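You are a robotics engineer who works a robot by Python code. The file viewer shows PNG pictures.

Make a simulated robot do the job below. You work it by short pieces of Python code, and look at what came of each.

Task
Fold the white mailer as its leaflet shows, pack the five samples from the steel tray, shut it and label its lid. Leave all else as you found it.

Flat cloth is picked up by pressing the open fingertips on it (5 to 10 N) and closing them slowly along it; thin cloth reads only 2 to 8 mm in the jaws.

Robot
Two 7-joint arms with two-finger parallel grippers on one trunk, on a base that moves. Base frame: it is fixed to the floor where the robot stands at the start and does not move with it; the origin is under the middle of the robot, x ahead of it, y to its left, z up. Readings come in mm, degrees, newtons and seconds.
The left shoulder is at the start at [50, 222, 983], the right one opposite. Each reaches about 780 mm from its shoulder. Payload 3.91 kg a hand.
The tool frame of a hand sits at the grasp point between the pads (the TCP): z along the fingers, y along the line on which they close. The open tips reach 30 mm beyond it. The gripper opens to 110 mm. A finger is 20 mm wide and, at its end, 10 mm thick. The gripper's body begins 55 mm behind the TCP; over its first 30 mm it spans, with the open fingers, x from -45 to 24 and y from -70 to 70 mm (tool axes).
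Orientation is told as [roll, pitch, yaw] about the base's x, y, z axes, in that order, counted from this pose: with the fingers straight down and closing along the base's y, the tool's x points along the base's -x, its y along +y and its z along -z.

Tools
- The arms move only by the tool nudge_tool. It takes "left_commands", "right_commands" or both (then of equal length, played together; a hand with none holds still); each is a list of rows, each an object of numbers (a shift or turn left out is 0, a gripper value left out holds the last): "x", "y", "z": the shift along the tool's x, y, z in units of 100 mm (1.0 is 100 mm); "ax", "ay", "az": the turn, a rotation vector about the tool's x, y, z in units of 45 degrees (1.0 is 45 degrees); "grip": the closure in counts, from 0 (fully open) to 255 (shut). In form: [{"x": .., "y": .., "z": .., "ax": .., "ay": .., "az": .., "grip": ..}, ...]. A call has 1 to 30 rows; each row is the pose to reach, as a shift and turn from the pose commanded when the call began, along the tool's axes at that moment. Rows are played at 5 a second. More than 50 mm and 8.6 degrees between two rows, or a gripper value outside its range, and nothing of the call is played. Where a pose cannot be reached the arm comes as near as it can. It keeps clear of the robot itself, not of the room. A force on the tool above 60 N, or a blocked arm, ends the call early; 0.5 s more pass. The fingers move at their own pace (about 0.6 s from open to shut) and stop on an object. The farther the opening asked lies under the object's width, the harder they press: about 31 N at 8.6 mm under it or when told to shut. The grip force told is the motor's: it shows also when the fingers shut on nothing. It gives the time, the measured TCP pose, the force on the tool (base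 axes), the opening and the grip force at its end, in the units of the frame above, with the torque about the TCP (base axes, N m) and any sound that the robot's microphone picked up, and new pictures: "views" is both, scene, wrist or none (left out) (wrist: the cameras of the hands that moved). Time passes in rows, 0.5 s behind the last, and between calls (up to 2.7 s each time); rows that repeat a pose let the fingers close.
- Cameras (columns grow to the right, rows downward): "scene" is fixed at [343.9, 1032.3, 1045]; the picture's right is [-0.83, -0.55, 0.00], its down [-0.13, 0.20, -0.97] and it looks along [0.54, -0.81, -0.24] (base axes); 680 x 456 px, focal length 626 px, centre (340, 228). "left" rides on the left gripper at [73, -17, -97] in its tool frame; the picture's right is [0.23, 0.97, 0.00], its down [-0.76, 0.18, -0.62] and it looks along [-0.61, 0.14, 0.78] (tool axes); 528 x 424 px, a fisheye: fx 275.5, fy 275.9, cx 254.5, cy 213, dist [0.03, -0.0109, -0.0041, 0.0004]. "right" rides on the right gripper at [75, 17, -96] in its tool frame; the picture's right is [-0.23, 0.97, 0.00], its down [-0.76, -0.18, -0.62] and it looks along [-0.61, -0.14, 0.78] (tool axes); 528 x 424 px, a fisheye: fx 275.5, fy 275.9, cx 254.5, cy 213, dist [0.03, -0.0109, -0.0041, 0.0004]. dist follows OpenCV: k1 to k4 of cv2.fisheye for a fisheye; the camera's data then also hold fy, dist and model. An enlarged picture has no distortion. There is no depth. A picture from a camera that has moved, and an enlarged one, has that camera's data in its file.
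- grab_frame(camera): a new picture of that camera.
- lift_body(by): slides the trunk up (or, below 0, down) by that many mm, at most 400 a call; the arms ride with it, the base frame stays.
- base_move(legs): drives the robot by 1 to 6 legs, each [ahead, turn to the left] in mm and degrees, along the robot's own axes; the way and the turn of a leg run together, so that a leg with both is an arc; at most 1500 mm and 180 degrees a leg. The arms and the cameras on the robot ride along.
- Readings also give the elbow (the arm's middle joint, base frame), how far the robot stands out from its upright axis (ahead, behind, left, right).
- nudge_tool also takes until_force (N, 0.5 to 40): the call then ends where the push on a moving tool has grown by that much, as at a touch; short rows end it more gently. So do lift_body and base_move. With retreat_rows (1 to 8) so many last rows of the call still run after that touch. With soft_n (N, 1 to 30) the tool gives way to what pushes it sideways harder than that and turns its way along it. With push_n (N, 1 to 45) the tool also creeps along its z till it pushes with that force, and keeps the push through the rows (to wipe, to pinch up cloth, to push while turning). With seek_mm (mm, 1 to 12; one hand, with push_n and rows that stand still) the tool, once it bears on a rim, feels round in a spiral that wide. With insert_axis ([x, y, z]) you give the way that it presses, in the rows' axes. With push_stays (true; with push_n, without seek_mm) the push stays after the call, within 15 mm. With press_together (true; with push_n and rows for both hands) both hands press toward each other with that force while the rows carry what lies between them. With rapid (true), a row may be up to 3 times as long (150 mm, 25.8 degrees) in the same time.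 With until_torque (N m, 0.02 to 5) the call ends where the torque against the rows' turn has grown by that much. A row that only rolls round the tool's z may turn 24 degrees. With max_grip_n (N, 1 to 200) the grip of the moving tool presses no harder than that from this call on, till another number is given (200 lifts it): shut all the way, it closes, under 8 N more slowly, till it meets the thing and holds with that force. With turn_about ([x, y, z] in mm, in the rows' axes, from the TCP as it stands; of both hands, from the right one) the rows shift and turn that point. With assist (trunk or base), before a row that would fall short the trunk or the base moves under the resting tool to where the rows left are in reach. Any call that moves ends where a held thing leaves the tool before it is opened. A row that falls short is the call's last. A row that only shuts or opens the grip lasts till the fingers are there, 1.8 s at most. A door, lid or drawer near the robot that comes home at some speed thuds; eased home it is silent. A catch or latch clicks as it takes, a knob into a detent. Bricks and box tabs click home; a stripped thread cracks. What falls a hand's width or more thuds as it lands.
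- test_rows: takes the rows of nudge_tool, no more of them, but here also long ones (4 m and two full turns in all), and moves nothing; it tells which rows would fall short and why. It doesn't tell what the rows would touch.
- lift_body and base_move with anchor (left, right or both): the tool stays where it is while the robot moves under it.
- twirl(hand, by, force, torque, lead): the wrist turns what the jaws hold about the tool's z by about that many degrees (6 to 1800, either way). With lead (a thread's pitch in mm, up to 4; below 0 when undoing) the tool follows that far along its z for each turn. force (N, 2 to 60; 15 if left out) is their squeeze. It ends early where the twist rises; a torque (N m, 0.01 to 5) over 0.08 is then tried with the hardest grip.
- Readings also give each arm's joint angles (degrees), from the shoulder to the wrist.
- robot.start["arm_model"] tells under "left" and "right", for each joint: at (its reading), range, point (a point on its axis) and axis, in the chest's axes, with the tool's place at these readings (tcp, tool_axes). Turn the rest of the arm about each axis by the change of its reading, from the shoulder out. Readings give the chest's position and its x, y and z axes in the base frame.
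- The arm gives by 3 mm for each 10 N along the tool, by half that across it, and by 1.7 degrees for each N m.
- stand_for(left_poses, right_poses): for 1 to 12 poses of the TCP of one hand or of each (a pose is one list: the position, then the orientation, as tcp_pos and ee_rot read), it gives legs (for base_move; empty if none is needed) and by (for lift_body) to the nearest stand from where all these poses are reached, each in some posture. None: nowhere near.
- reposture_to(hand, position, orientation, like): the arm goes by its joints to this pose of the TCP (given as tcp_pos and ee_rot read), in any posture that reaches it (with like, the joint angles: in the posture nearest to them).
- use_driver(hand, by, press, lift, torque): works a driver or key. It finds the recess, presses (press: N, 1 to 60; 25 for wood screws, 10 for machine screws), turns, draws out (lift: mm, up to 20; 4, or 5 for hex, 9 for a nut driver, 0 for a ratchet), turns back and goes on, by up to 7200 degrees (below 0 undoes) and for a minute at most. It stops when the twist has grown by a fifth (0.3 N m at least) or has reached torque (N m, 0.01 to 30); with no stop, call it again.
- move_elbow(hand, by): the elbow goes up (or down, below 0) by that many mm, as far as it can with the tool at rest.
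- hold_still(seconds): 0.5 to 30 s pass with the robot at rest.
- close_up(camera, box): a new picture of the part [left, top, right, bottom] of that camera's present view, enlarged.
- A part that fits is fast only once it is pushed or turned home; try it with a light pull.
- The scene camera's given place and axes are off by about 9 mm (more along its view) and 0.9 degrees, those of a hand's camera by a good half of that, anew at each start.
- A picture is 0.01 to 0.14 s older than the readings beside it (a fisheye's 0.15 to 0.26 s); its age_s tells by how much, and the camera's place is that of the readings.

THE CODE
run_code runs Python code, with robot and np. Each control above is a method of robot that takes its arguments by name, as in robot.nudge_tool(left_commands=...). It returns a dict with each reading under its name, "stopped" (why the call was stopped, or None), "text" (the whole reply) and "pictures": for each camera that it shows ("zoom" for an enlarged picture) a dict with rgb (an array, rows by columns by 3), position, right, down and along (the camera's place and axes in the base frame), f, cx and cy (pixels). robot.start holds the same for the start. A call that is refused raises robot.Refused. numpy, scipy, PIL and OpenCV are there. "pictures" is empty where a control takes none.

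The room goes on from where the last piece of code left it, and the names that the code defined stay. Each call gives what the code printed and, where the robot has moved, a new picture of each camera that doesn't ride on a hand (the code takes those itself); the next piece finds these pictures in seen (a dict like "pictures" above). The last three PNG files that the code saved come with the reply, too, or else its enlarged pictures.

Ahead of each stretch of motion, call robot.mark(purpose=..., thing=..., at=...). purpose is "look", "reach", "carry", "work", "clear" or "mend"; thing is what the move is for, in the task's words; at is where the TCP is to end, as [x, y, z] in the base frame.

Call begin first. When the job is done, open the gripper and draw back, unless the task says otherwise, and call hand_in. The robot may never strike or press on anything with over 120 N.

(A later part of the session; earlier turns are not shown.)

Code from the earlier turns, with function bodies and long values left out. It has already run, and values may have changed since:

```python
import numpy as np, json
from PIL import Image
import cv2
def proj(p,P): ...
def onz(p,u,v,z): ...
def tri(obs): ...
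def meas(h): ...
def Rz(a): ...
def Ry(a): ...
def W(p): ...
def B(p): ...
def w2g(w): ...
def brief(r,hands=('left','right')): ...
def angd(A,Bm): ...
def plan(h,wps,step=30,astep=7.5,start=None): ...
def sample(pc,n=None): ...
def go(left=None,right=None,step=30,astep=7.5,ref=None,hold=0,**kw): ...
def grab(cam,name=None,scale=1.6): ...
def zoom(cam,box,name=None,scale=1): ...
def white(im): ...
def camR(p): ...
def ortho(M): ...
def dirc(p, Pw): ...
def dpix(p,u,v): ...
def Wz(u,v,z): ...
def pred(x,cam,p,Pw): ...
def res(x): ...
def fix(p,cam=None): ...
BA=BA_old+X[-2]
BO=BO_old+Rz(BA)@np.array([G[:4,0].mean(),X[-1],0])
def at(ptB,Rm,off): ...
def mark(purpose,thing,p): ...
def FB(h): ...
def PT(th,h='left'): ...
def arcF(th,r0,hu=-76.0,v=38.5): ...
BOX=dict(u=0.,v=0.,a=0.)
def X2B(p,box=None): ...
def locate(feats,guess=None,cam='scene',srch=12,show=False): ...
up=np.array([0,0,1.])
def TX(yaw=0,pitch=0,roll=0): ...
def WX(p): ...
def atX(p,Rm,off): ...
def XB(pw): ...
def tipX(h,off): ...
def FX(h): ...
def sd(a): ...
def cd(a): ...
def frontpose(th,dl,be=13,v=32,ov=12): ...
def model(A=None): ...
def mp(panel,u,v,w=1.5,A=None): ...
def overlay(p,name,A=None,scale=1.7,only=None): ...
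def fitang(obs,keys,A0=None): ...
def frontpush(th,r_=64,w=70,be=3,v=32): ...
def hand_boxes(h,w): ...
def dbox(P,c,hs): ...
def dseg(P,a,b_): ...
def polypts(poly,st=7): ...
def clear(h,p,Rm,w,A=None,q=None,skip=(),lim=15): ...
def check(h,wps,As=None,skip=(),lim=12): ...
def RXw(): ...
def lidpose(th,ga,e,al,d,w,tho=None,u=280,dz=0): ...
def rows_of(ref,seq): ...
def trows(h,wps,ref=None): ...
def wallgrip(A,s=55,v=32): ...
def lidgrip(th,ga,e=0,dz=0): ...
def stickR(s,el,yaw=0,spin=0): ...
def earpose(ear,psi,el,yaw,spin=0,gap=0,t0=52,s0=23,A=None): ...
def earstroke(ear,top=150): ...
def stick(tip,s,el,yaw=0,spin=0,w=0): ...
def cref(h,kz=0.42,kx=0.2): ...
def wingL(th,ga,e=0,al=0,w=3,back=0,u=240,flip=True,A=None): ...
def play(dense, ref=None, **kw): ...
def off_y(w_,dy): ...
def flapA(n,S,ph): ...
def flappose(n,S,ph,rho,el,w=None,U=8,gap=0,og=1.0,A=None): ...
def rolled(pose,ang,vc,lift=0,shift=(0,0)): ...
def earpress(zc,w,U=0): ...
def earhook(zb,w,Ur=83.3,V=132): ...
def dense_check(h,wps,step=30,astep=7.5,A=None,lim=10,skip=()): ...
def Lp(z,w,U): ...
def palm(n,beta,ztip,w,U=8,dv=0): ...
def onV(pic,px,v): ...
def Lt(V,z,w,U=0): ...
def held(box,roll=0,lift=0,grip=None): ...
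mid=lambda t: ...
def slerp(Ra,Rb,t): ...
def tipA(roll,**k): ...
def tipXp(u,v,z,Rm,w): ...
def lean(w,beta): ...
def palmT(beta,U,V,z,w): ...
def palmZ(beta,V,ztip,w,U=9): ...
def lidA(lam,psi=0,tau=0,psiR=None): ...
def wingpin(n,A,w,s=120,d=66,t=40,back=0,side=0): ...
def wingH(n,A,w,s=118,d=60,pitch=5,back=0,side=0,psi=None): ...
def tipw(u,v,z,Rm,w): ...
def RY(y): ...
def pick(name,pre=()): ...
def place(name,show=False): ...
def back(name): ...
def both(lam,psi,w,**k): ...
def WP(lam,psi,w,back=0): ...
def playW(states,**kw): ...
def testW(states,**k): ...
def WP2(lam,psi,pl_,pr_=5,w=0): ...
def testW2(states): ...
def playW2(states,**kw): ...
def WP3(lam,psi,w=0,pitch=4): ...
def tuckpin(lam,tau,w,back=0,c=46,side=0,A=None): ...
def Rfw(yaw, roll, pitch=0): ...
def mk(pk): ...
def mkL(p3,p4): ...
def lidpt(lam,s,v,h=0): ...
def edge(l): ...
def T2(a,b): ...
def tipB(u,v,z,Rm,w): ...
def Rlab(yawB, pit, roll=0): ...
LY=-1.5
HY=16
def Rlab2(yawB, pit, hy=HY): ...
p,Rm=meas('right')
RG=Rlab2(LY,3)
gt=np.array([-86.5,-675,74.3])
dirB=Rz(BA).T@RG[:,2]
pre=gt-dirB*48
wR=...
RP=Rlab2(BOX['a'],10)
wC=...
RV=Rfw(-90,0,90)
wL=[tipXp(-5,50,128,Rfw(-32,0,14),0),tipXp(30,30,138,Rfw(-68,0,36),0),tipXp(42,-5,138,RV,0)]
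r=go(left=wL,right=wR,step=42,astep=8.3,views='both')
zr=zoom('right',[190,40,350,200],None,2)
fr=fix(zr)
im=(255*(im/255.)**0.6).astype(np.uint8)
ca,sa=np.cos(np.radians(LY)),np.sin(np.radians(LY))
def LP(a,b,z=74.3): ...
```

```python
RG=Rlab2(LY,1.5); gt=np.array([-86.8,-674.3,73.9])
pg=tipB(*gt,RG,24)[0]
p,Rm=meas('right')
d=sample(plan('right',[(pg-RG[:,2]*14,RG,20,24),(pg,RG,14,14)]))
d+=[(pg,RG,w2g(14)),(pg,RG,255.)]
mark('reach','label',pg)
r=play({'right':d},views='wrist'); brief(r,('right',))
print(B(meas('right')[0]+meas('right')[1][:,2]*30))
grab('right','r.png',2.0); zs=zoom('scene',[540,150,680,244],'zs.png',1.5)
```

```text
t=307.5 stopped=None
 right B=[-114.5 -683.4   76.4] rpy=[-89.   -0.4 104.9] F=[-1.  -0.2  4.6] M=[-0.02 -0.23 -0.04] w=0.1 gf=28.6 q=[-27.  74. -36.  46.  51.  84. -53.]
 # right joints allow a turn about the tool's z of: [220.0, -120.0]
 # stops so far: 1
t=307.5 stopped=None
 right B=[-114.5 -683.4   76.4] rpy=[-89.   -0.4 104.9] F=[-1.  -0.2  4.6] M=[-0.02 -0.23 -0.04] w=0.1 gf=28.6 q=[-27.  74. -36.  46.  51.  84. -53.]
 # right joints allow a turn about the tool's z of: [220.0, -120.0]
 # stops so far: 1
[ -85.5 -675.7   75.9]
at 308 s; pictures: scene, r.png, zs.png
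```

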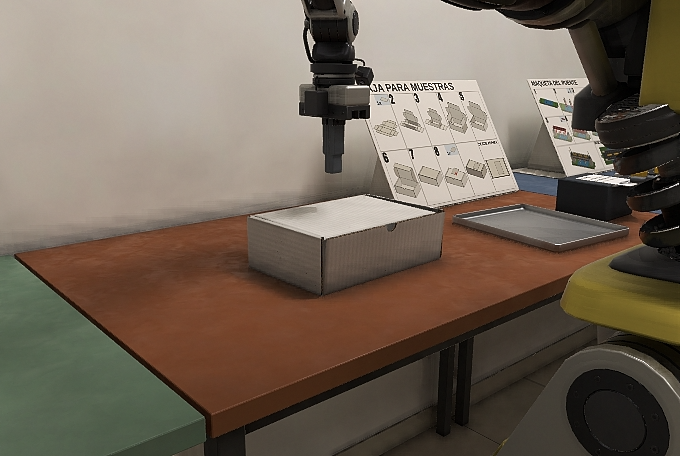

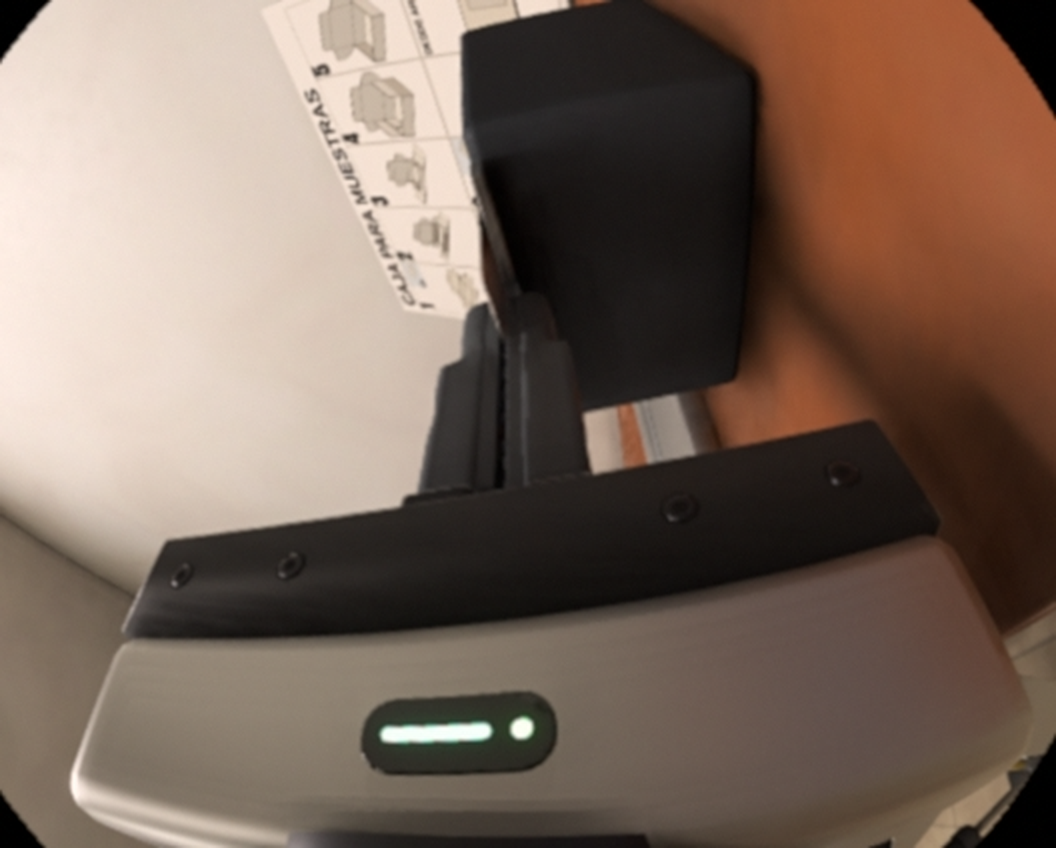

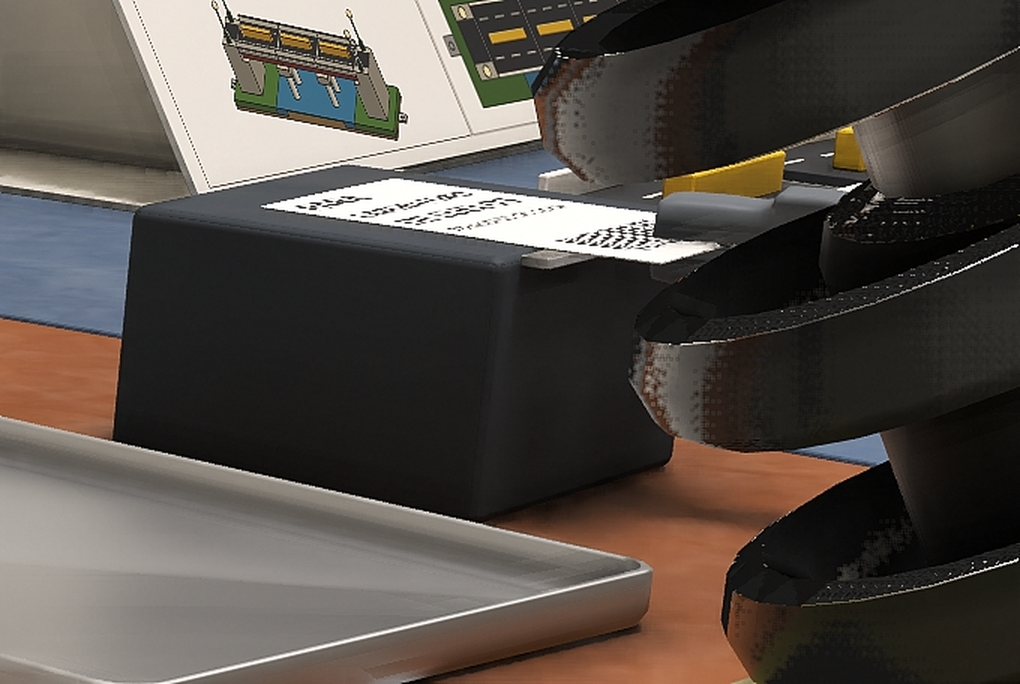

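```python
PG=meas('right')
p,Rm=PG; eU=Rz(BA)@np.array([1.,0,0])
d=[(p+up*4-eU*1,Rm,255.),(p+up*10-eU*3,Rm,255.),(p+up*18-eU*5,Rm,255.)]
mark('carry','label',tipXp(-35,-20.6,97.5,RP,0)[0])
r=play({'right':d},until_force=14,views='wrist'); brief(r,('right',))
print(B(meas('right')[0]+meas('right')[1][:,2]*30))
pr=grab('right','r.png',2.0); zs=zoom('scene',[540,140,680,234],'zs.png',1.5)
```

```text
t=308.8 stopped=None
 right B=[-120.4 -682.7   90.8] rpy=[-88.3  -0.5 104.9] F=[ 0.  -0.5  0.1] M=[-0.01 -0.01  0.  ] w=0.1 gf=29.0 q=[-34.  79. -35.  52.  58.  84. -55.]
 # right joints allow a turn about the tool's z of: [230.0, -120.0]
 # stops so far: 1
t=308.8 stopped=None
 right B=[-120.4 -682.7   90.8] rpy=[-88.3  -0.5 104.9] F=[ 0.  -0.5  0.1] M=[-0.01 -0.01  0.  ] w=0.1 gf=29.0 q=[-34.  79. -35.  52.  58.  84. -55.]
 # right joints allow a turn about the tool's z of: [230.0, -120.0]
 # stops so far: 1
[ -91.4 -675.    89.9]
at 309 s; pictures: scene, r.png, zs.png
```

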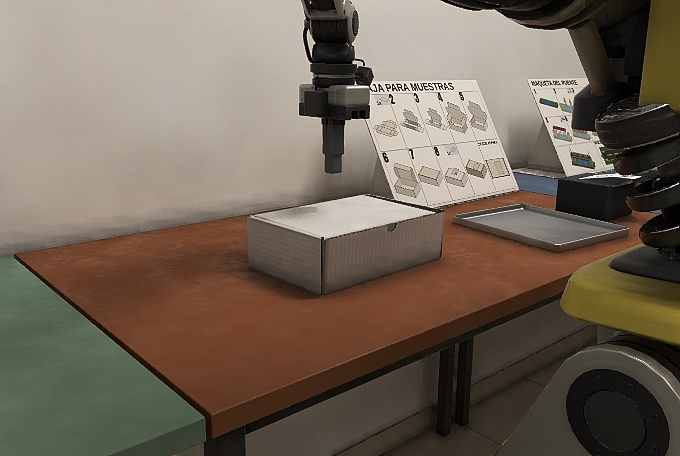

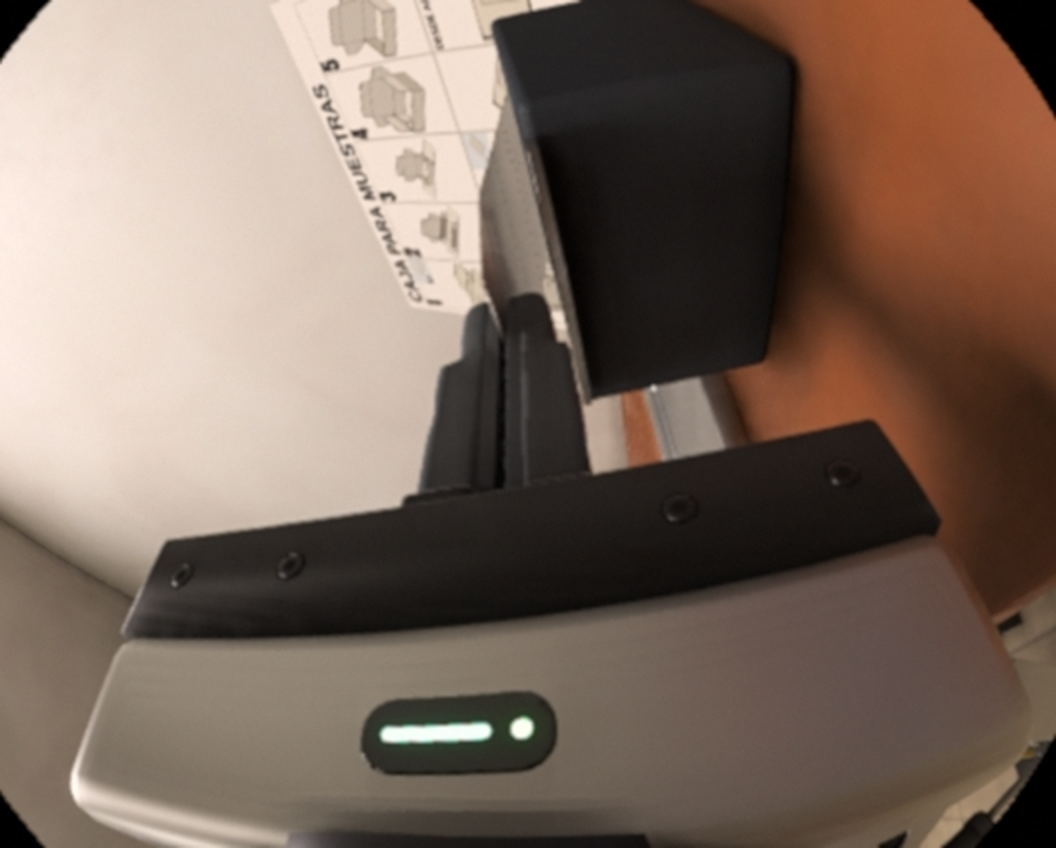

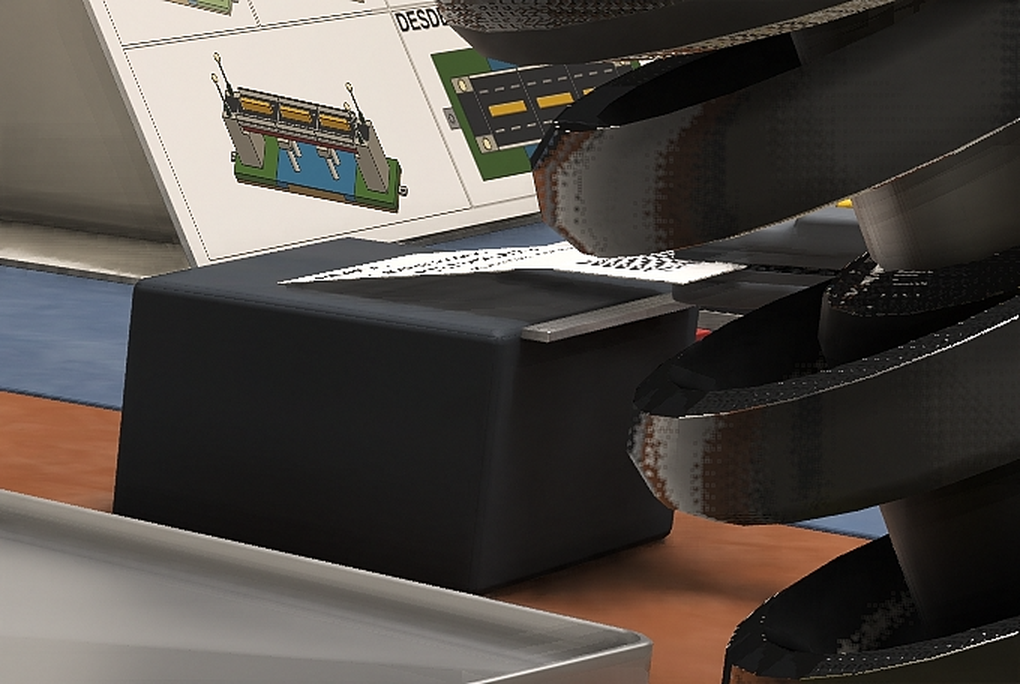

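```python
wC=[tipB(-93,-672,135,RG,0),tipB(-85,-630,170,RG,0),tipB(-55,-500,172,RG,0)]
print(trows('right',wC))
r=go(right=wC,step=34,views='wrist'); brief(r,('right',))
pr=grab('right','r.png',2.0); zs=zoom('scene',[470,100,650,220],'zs.png',1.5)
```

```text
every row is in reach
t=310.6 stopped=None
 right B=[ -84.3 -507.   173.3] rpy=[-88.7  -0.1 104.4] F=[-0.1  0.4  0.1] M=[ 0.02  0.01 -0.04] w=0.1 gf=29.1 q=[-38. 114. -51. 113.  90.  90. -94.]
 # right joints allow a turn about the tool's z of: [260.0, -70.0]
 # stops so far: 1
t=310.6 stopped=None
 right B=[ -84.3 -507.   173.3] rpy=[-88.7  -0.1 104.4] F=[-0.1  0.4  0.1] M=[ 0.02  0.01 -0.04] w=0.1 gf=29.1 q=[-38. 114. -51. 113.  90.  90. -94.]
 # right joints allow a turn about the tool's z of: [260.0, -70.0]
 # stops so far: 1
at 311 s; pictures: scene, r.png, zs.png
```

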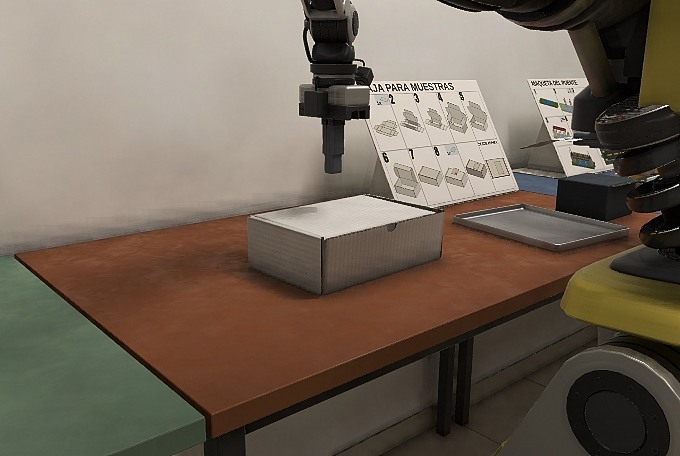

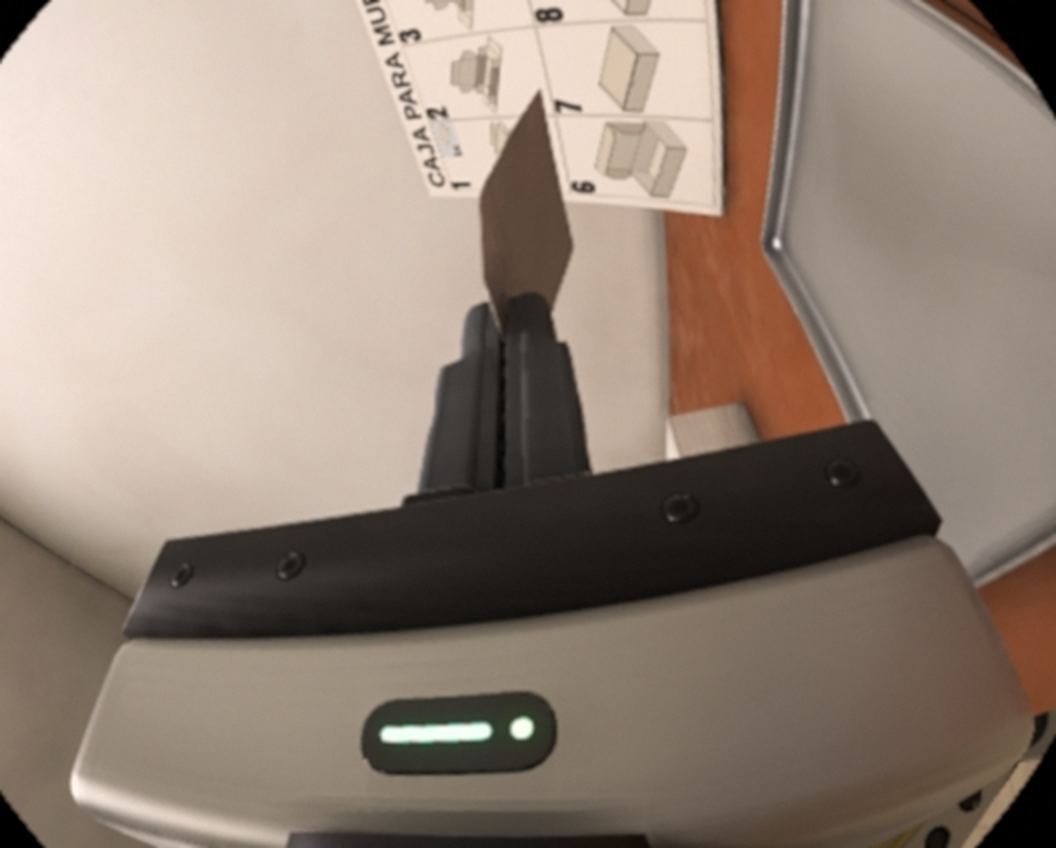

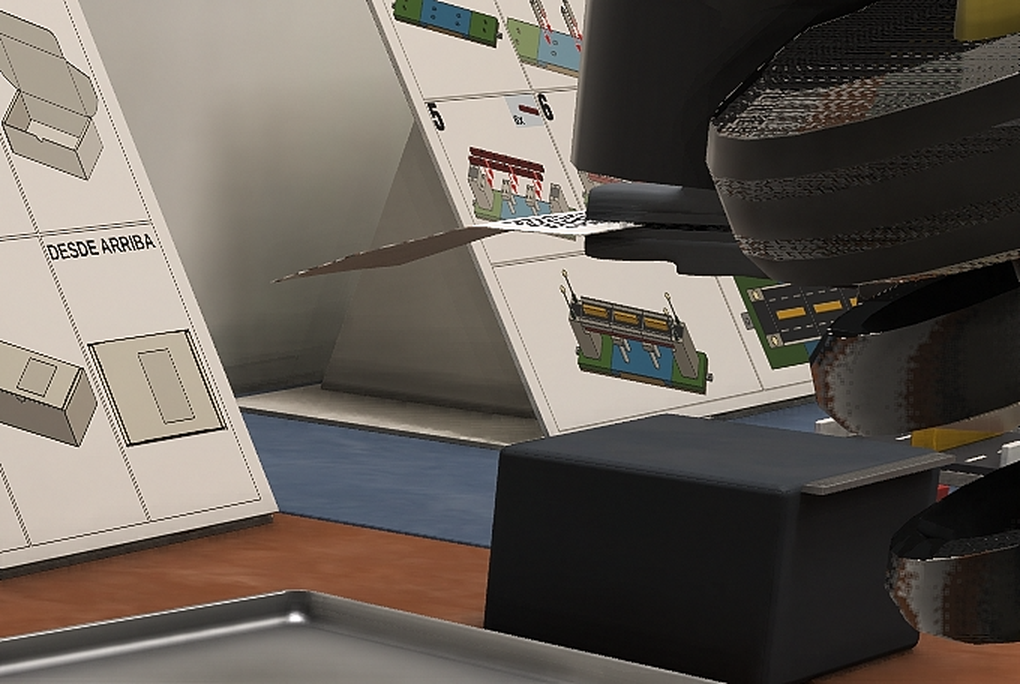

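```python
from scipy.optimize import least_squares
pH,RH=meas('right')
# label frame in the tool: ex along the label (to far end), ey to its left, ez up
base=np.stack([[0,-1.,0],[0,0,-1.],[1.,0,0]],1)
def labpts(x,pose,dl=None):
    du,dv,hy,a,de=x[:5]; de=de if dl is None else dl
    RLb=pose[1]@(Rz(hy)@base).T; o=pose[0]+pose[1][:,2]*30+RLb@[du,dv,0]   # middle of the front edge
    Lb=114.5-a; f=np.array([a+Lb*np.cos(np.radians(de)),0,-Lb*np.sin(np.radians(de))])
    P=dict(FL=[0,38,0],FR=[0,-38,0],HL=[a,38,0],HR=[a,-38,0],EL=f+[0,38,0],ER=f+[0,-38,0])
    return {k:o+RLb@np.array(v,float) for k,v in P.items()}
fs=fix(zs); fr=fix(pr)
obs=[(fs,1.5,'EL',(272,282)),(fs,1.5,'HL',(470,227)),(fs,1.5,'FL',(580,236)),(fr,2,'ER',(540,89)),(fr,2,'EL',(573,245)),(fr,2,'HR',(481,200))]
def res(x):
    P=labpts(x,(pH,RH)); o=[]
    for f_,s,k,px in obs:
        sh=np.array([x[5],x[6]]) if f_ is fs else 0
        o+=list((proj(f_,P[k])[0]*s+sh-px)*(0.5 if k=='HR' else 1))
    return o+[(x[0]+21.2)*1,(x[1]-1.7)*1,(x[2]-16.4)*1.5,x[5]*.3,x[6]*.3]
s=least_squares(res,[-21.2,1.7,16.4,38,18,0,0]); print(s.x.round(1),s.fun.round(1)); LX=s.x
print({k:B(v).round(1).tolist() for k,v in labpts(LX,(pH,RH)).items()})
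pl=grab('left','l.png',2.0); zl=zoom('left',[380,0,480,80],'zl.png',1.5); zb=zoom('scene',[235,180,455,305],'zb.png',1.5)
```

```text
[-21.3   5.1  16.   38.2  18.   -0.9   2.6] [-0.1  1.3  0.  -0.3  0.2 -1.2 -1.5 -1.8 -0.1  1.3 -0.5  0.  -0.1  3.4 -0.7 -0.3  0.8]
{'FL': [-75.3, -455.9, 172.9], 'FR': [-77.4, -531.8, 173.2], 'HL': [-37.1, -456.9, 172.0], 'HR': [-39.2, -532.9, 172.4], 'EL': [34.9, -459.0, 146.9], 'ER': [32.8, -534.9, 147.3]}
at 311 s; pictures: l.png, zl.png, zb.png
```

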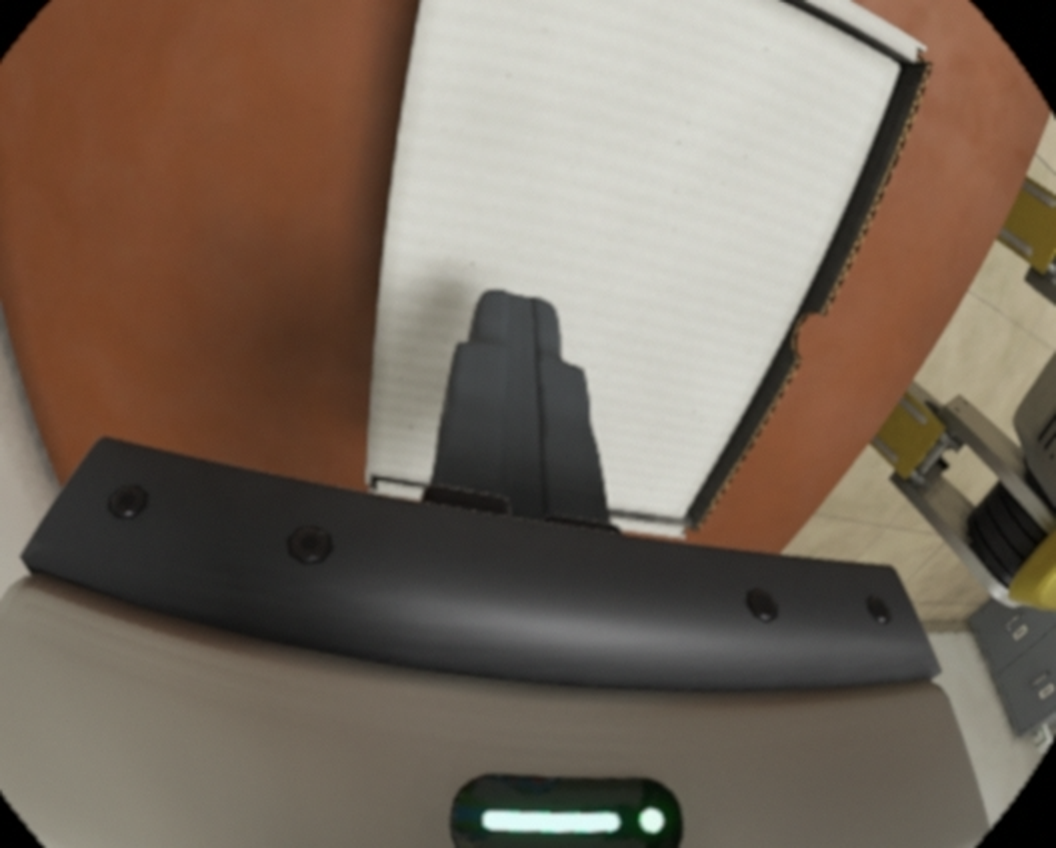

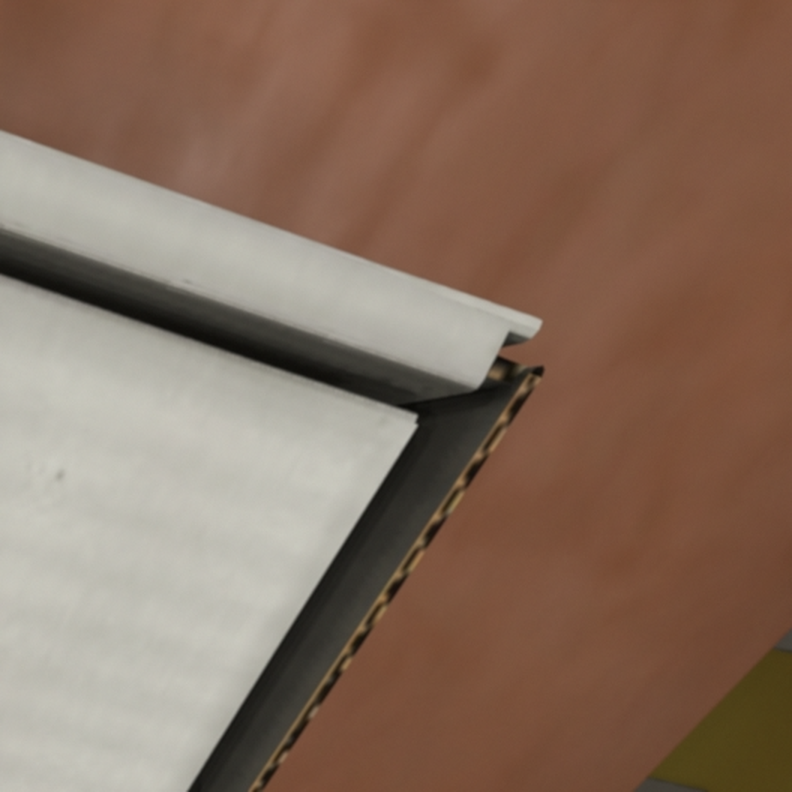

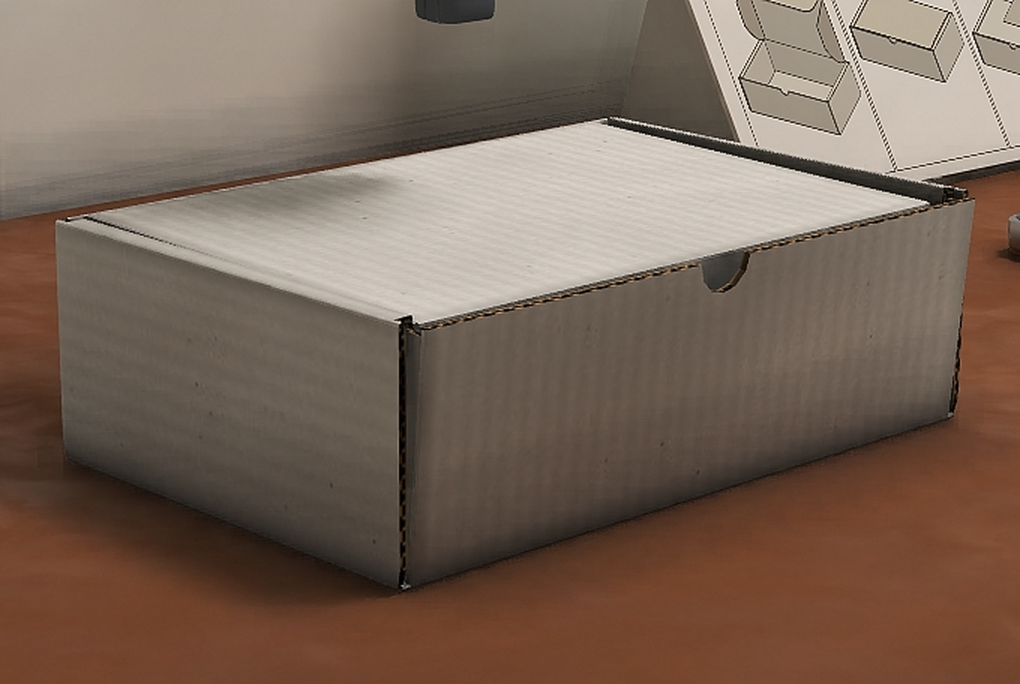

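```python
fl=fix(pl); fb=fix(zb)
for nm,px,z in (('lid FR',(901,63),78.5),('lid FL',(685,521),78.5),('lid BL',(376,485),81.2),('back edge',(421,0),81.2),('right edge',(783,0),79.8),('SR front',(924,49),81),('notch',(796,342),72)):
    print(nm,XB(onz(fl,px[0]/2,px[1]/2,BO[2]+z)))
for nm,px,z in (('lid FR',(929,201),78.5),('lid BR',(600,122),81.2),('box FL bot',(400,590),0),('box BL bot',(64,457),0),('box FR bot',(953,416),0)):
    print('scene',nm,XB(onz(fb,px[0]/1.5,px[1]/1.5,BO[2]+z)))
print('tri FR',XB(tri([(fl,901/2,63/2),(fb,929/1.5,201/1.5)])[0]),tri([(fl,901/2,63/2),(fb,929/1.5,201/1.5)])[1])
```

```text
lid FR [ -70.2 -118.1   78.5]
lid FL [-77.4 112.7  78.5]
lid BL [ 79.7 120.6  81.2]
back edge [ 88.6 -81.8  81.2]
right edge [ -18.7 -116.5   79.8]
SR front [ -76.  -127.7   81. ]
notch [-83.9   3.8  72. ]
scene lid FR [ -74.  -112.3   78.5]
scene lid BR [  84.5 -112.5   81.2]
scene box FL bot [-78.8 123.2   0. ]
scene box BL bot [ 88.1 126.5   0. ]
scene box FR bot [ -74.4 -129.7    0. ]
tri FR [ -70.2 -117.8   77.4] [0.7244670901113495, 0.7244670901111547]
at 311 s; pictures: none, as the robot has not moved
```

```python
TC=np.array([4.4,-20.7]); TY=1.8
ex=np.array([np.cos(np.radians(TY)),np.sin(np.radians(TY)),0]); ey=np.array([-ex[1],ex[0],0])
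def lidz(u): return 78.2+(u+75)*3/160
def onlid(a,b,h=0):
    P=np.r_[TC,0]+ex*a+ey*b; P[2]=lidz(P[0])+h; return P
LX[1]=4.0
def labpose(hinge,th,w=0,yaw=None):
    RLb=RXw()@Rz(TY if yaw is None else yaw)@Ry(th); Rm=RLb@Rz(LX[2])@base
    tip=WX(hinge)-RLb@np.array([LX[0]+LX[3],LX[1],0]); return (tip-Rm[:,2]*30,Rm,w)
E=onlid(57.25,0)
def arc(phi,dz=0): return E-ex*76.3*np.cos(np.radians(phi))+np.array([0,0,76.3*np.sin(np.radians(phi))+dz])
wC=[labpose(np.array([-40,-300,155.]),3,yaw=0),labpose(np.array([-17,-130,128.]),5),labpose(arc(22,10),5)]
wLay=[labpose(arc(22,0),5),labpose(arc(14),17),labpose(arc(6),29),labpose(arc(-1.1,1),38)]
pe,Re,_=wLay[-1]
wOut=[(pe-Re[:,2]*35,Re,8),(pe-Re[:,2]*50+RXw()@np.array([0,-60,15.]),Re,8)]
print(trows('right',sample(plan('right',wC+wLay+wOut,36,8))))
dense_check('right',wC+wLay+wOut,45,10,A=lidA(-1.1,92,93),lim=12)
```

```text
right hand would fall short: row 17, 18, 19, 20 (row 17: joint 5, 7 at its end (1 is at the shoulder); short by 4.0 mm and 9.0 degrees; the last pose is in reach with the trunk moved by 50.0 mm; with assist the robot looks for a place from which the rows are in reach)
0 [-127. -416.  169.] w0 [ -38.  112.  -46.  118.   91.   84. -101.] e0 {}
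1 [-111. -375.  164.] w0 [ -39.  109.  -39.  123.   93.   77. -108.] e0 {}
2 [ -95. -335.  160.] w0 [ -39.  101.  -30.  127.   95.   66. -117.] e0 {}
3 [ -83. -293.  155.] w0 [ -33.   87.  -27.  129.   96.   52. -128.] e0 {}
4 [ -77. -250.  148.] w0 [ -24.   74.  -31.  131.  101.   42. -143.] e0 {}
5 [ -71. -207.  142.] w0 [ -17.   64.  -37.  132.  109.   39. -159.] e0 {}
6 [ -65. -165.  135.] w0 [ -10.   54.  -44.  131.  115.   39. -172.] e0 {}
7 [ -61. -121.  130.] w0 [  15.   53.  -73.  129.  119.   54. -172.] e0 {}
8 [-57. -78. 127.] w0 [  32.   45.  -91.  126.  123.   67. -172.] e0 {}
9 [-54. -35. 123.] w0 [  40.   35. -100.  122.  127.   75. -172.] e0 {}
10 [-55. -35. 113.] w0 [  44.   35. -102.  124.  138.   76. -172.] e0 {}
11 [-55. -35. 112.] w0 [  51.   35. -103.  127.  153.   78. -172.] e0 {'f+:Lid': 12}
12 [-53. -35. 110.] w0 [  53.   35. -101.  129.  164.   76. -172.] e8 {'f+:Lid': 6}
13 [-63. -40. 119.] w4 [  51.   37. -100.  132.  164.   77. -172.] e23 {'f+:Lid': 12}
14 [-81. -69. 138.] w8 [  53.   44. -102.  140.  164.   77. -172.] e22 {}
15 [ -88. -110.  153.] w8 [  99.   39. -147.  144.  164.   72. -137.] e21 {}
at 311 s; pictures: scene
```

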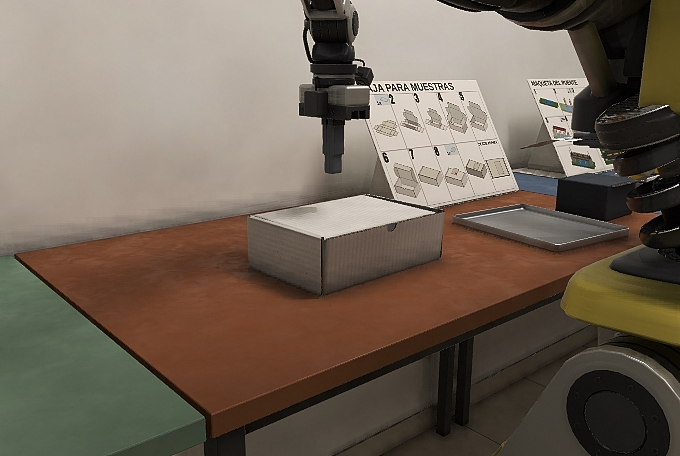

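```python
RV=meas('left')[1]; RV=Rfw(-90+TY,0,90)
def mk(th):
    wLay=[labpose(arc(22,0),5),labpose(arc(14),5+(th-5)*.37),labpose(arc(6),5+(th-5)*.72),labpose(arc(-1.1,1),th)]
    pe,Re,_=wLay[-1]; R2=labpose(E,th-10)[1]
    wOut=[(pe-Re[:,2]*30,Re,8),(pe-Re[:,2]*40+RXw()@np.array([0,-70,10.]),R2,8)]
    return wLay,wOut
wW=[tipXp(*onlid(a,b),RV,0) for a,b in ((35,0),(47,-28),(-47,-28),(-47,28),(47,28))]
for dz in (0,40,70,110):
    for th in (26,30,36):
        wLay,wOut=mk(th)
        w=[(p-up*dz,Rm,w_) for p,Rm,w_ in wC+wLay+wOut]
        d=sample(plan('right',w,36,8))
        print(dz,th,len(d),trows('right',d)[:150])
    print(' L',trows('left',sample(plan('left',[(p-up*dz,Rm,w_) for p,Rm,w_ in wW],36,8)))[:200])
```

```text
0 26 18 every row is in reach
0 30 19 every row is in reach
0 36 20 right hand would fall short: row 17, 18 (row 17: joint 5, 7 at its end (1 is at the shoulder); short by 2.0 mm and 7.0 degrees; another posture of the
 L every row is in reach
40 26 19 every row is in reach
40 30 19 every row is in reach
40 36 20 right hand would fall short: row 18 (row 18: joint 5, 7 at its end (1 is at the shoulder); short by 21.0 mm and 2.0 degrees; another posture of the ar
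 L every row is in reach
70 26 19 every row is in reach
70 30 20 every row is in reach
70 36 20 every row is in reach
 L every row is in reach
110 26 20 every row is in reach
110 30 20 every row is in reach
110 36 21 every row is in reach
 L every row is in reach
at 311 s; pictures: scene
```

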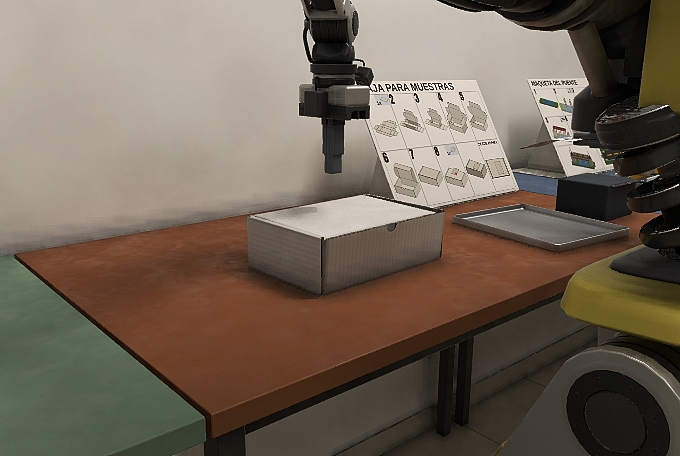

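```python
mark('carry','label, onto the lid',labpose(arc(-1.1,1),30)[0])
r=go(right=wC,step=34,views='both'); brief(r)
pH,RH=meas('right'); print(XB(pH),XB(wC[-1][0]),angd(RH,wC[-1][1]))
print({k:XB(v).round(1).tolist() for k,v in labpts(LX,(pH,RH)).items()})
pl=grab('left',None,2.0); pr=grab('right','r.png',2.0); zb=zoom('scene',[280,140,460,260],'zb.png',1.5)
def drawlab(p,name,s,P=None,gam=1):
    q=fix(p); im=cv2.resize(p['rgb'],None,fx=s,fy=s,interpolation=cv2.INTER_CUBIC).copy()
    if gam!=1: im=(255*(im/255.)**gam).astype(np.uint8)
    if P:
        for k,v in P.items():
            uv=proj(q,v)[0]*s; cv2.circle(im,(int(uv[0]),int(uv[1])),4,(255,0,0),1)
    for a in (-57.25,57.25):
        for b in (-38,38):
            uv=proj(q,WX(onlid(a,b)))[0]*s; cv2.drawMarker(im,(int(uv[0]),int(uv[1])),(0,160,255),0,10,1)
    Image.fromarray(im).save(name)
drawlab(pl,'l.png',2,labpts(LX,(pH,RH)),1.5)
```

```text
t=313.6 stopped=None
 right B=[ -0.6 -83.8 123.2] rpy=[-85.4  -1.4 108.7] F=[-0.4  0.5 -0.5] M=[ 0.01 -0.01  0.02] w=0.1 gf=28.6 q=[  39.   35.  -99.  121.  127.   74. -172.]
 # right joints allow a turn about the tool's z of: [270.0, -30.0]
 # stops so far: 1
t=313.6 stopped=None
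 left B=[ 92.3 -51.2 168. ] rpy=[-0.3  0.1 90.9] F=[ 0.5  0.2 -0.1] M=[ 0.02  0.01 -0.03] w=0.0 gf=21.5 q=[ 117.   -3. -138.   78.  135.  -55.  146.]
 right B=[ -0.6 -83.8 123.2] rpy=[-85.4  -1.4 108.7] F=[-0.4  0.5 -0.5] M=[ 0.01 -0.01  0.02] w=0.1 gf=28.6 q=[  39.   35.  -99.  121.  127.   74. -172.]
 # right joints allow a turn about the tool's z of: [270.0, -30.0]
 # stops so far: 1
[-51.2 -34.5 123.2] [-54.3 -34.8 123.3] 0.2472315008935373
{'FL': [-45.1, 16.0, 122.6], 'FR': [-42.9, -60.0, 122.5], 'HL': [-7.0, 17.1, 119.4], 'HR': [-4.8, -58.9, 119.3], 'EL': [63.3, 19.2, 89.9], 'ER': [65.5, -56.8, 89.8]}
at 314 s; pictures: scene, r.png, zb.png, l.png
```

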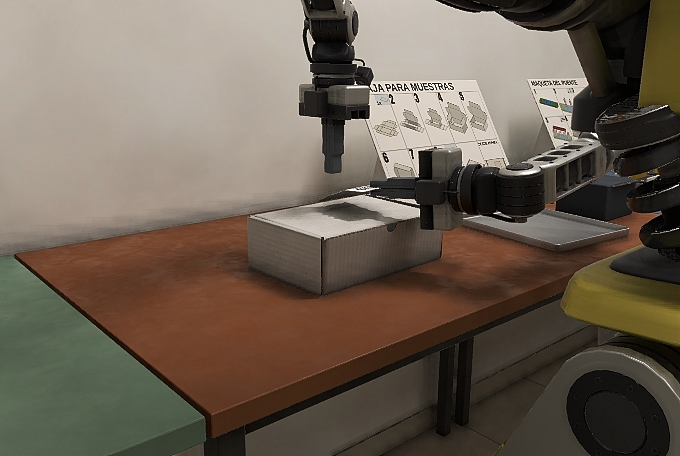

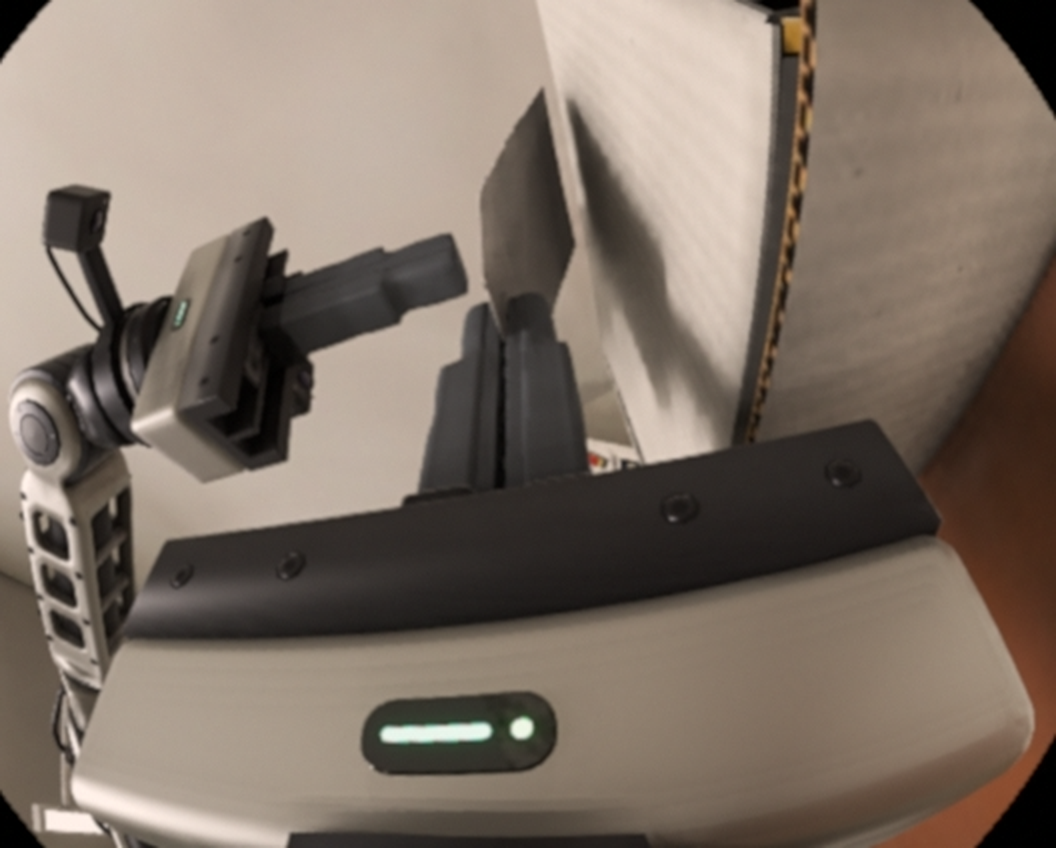

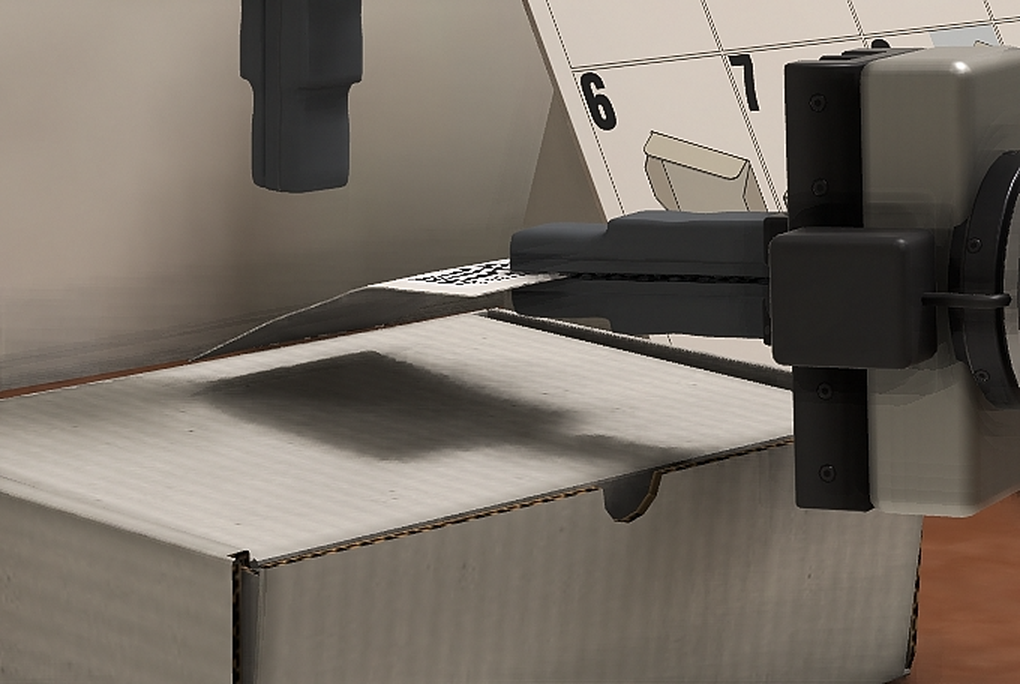

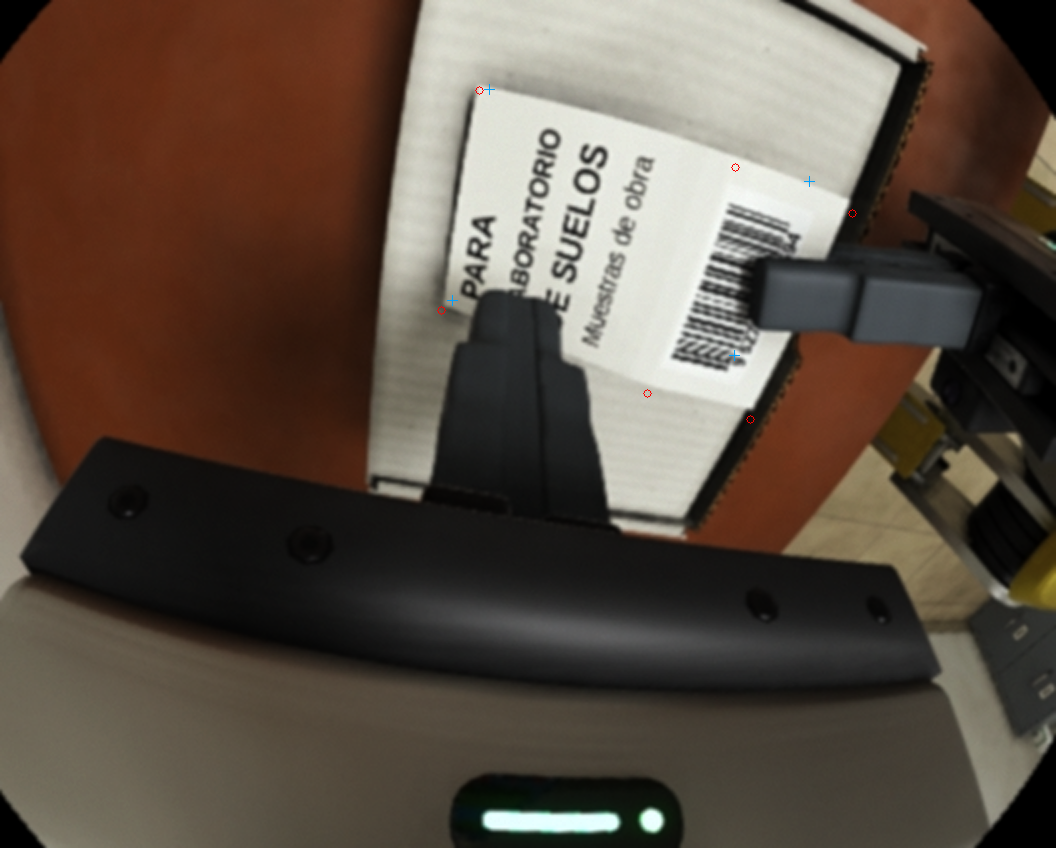

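```python
fl=fix(pl); fr=fix(pr)
obs=[('ER',(476,87)),('EL',(445,305)),('FR',(851,201)),('FL',(751,409)),('HL',(645,381)),('HR',(738,158))]
def res(x):
    P=labpts([x[0],x[1],x[2],38.2,x[3]],(pH,RH)); o=[]
    for k,px in obs: o+=list((proj(fl,P[k])[0]*2-px)*(0.4 if k[0]=='H' else 1))
    return o+[(x[3]-18)*2]
s=least_squares(res,[-21.3,4,16,18]); print(s.x.round(1),s.fun.round(1))
LX=np.array([s.x[0],s.x[1],s.x[2],38.2,s.x[3]])
print({k:XB(v).round(1).tolist() for k,v in labpts(LX,(pH,RH)).items()})
g=pl['rgb'].astype(float).mean(2)
# lid's back edge and front edge, sub-pixel
def edgept(row,c0,c1,sign):
    v=cv2.GaussianBlur(g,(0,0),0.8)[row,c0:c1]; dv=np.diff(v)*sign; i=int(np.argmax(dv)); 
    o=0.5*(dv[i-1]-dv[i+1])/(dv[i-1]-2*dv[i]+dv[i+1]); return c0+i+1+o,row+.5
be=np.array([XB(onz(fl,*edgept(r_,175,222,1),BO[2]+81.2)) for r_ in range(5,230,15)])
print('back edge',np.degrees(np.arctan(-np.polyfit(be[:,1],be[:,0],1)[0])).round(2),np.polyfit(be[:,1],be[:,0],1)[1].round(1))
print(be[:,:2].round(1).tolist())
```

```text
[-20.    1.   14.9  19.2] [ 0.1 -1.7 -2.2  0.6 -0.  -0.2  2.3  2.4  1.6  2.3 -2.3 -0.9  2.3]
{'FL': [-44.4, 12.6, 122.6], 'FR': [-40.8, -63.3, 122.4], 'HL': [-6.4, 14.4, 119.4], 'HR': [-2.8, -61.5, 119.2], 'EL': [63.2, 17.9, 88.4], 'ER': [66.9, -58.0, 88.2]}
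back edge 1.07 87.5
[[88.9, -77.8], [88.8, -68.0], [88.5, -58.2], [88.4, -48.4], [88.2, -38.3], [88.0, -28.1], [87.9, -17.6], [87.8, -6.7], [87.6, 4.6], [87.3, 16.5], [86.9, 28.9], [86.6, 42.2], [86.4, 56.4], [86.3, 71.7], [85.7, 88.3]]
at 314 s; pictures: none, as the robot has not moved
```

```python
TC=np.array([5.5,-21.5]); TY=1.3
ex=np.array([np.cos(np.radians(TY)),np.sin(np.radians(TY)),0]); ey=np.array([-ex[1],ex[0],0])
E=onlid(57.25,0)
wLay=[labpose(arc(23.5,0),6),labpose(arc(17),12),labpose(arc(11),18),labpose(arc(5.5),24),labpose(arc(1.5),29),labpose(arc(-1.1,-0.5),30)]
print(trows('right',wLay))
r=play({'right':[(p,Rm,255.) for p,Rm,w in wLay]},until_force=3,views='both'); brief(r)
pH,RH=meas('right'); print(XB(pH),XB(wLay[-1][0]),angd(RH,wLay[-1][1]))
P=labpts(LX,(pH,RH),dl=-30); print({k:XB(v).round(1).tolist() for k,v in P.items()})
pl=grab('left',None,2.0); pr=grab('right','r.png',2.0); zb=zoom('scene',[280,140,460,260],'zb.png',1.5)
drawlab(pl,'l.png',2,None,1.5)
```

```text
every row is in reach
t=315.3 stopped=None
 right B=[ -5.2 -81.6 103.7] rpy=[-61.1  -7.5 105.4] F=[-0.   0.5  1.4] M=[-0.02  0.   -0.02] w=0.1 gf=29.0 q=[  52.   33. -102.  127.  164.   79. -172.]
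 # right joints allow a turn about the tool's z of: [200.0, 0.0]
 # stops so far: 1
t=315.3 stopped=None
 left B=[ 92.3 -50.9 167.5] rpy=[-0.3  0.1 90.9] F=[-0.1  0.1  0. ] M=[ 0.02  0.04 -0.02] w=0.0 gf=22.0 q=[ 117.   -3. -138.   78.  134.  -54.  146.]
 right B=[ -5.2 -81.6 103.7] rpy=[-61.1  -7.5 105.4] F=[-0.   0.5  1.4] M=[-0.02  0.   -0.02] w=0.1 gf=29.0 q=[  52.   33. -102.  127.  164.   79. -172.]
 # right joints allow a turn about the tool's z of: [200.0, 0.0]
 # stops so far: 1
[-55.8 -32.2 103.7] [-54.2 -31.6 102.4] 0.28875582563182234
{'FL': [-49.0, 14.6, 99.4], 'FR': [-47.3, -61.3, 99.1], 'HL': [-15.9, 15.4, 80.4], 'HR': [-14.1, -60.5, 80.2], 'EL': [60.4, 17.2, 80.7], 'ER': [62.1, -58.8, 80.5]}
at 315 s; pictures: scene, r.png, zb.png, l.png
```

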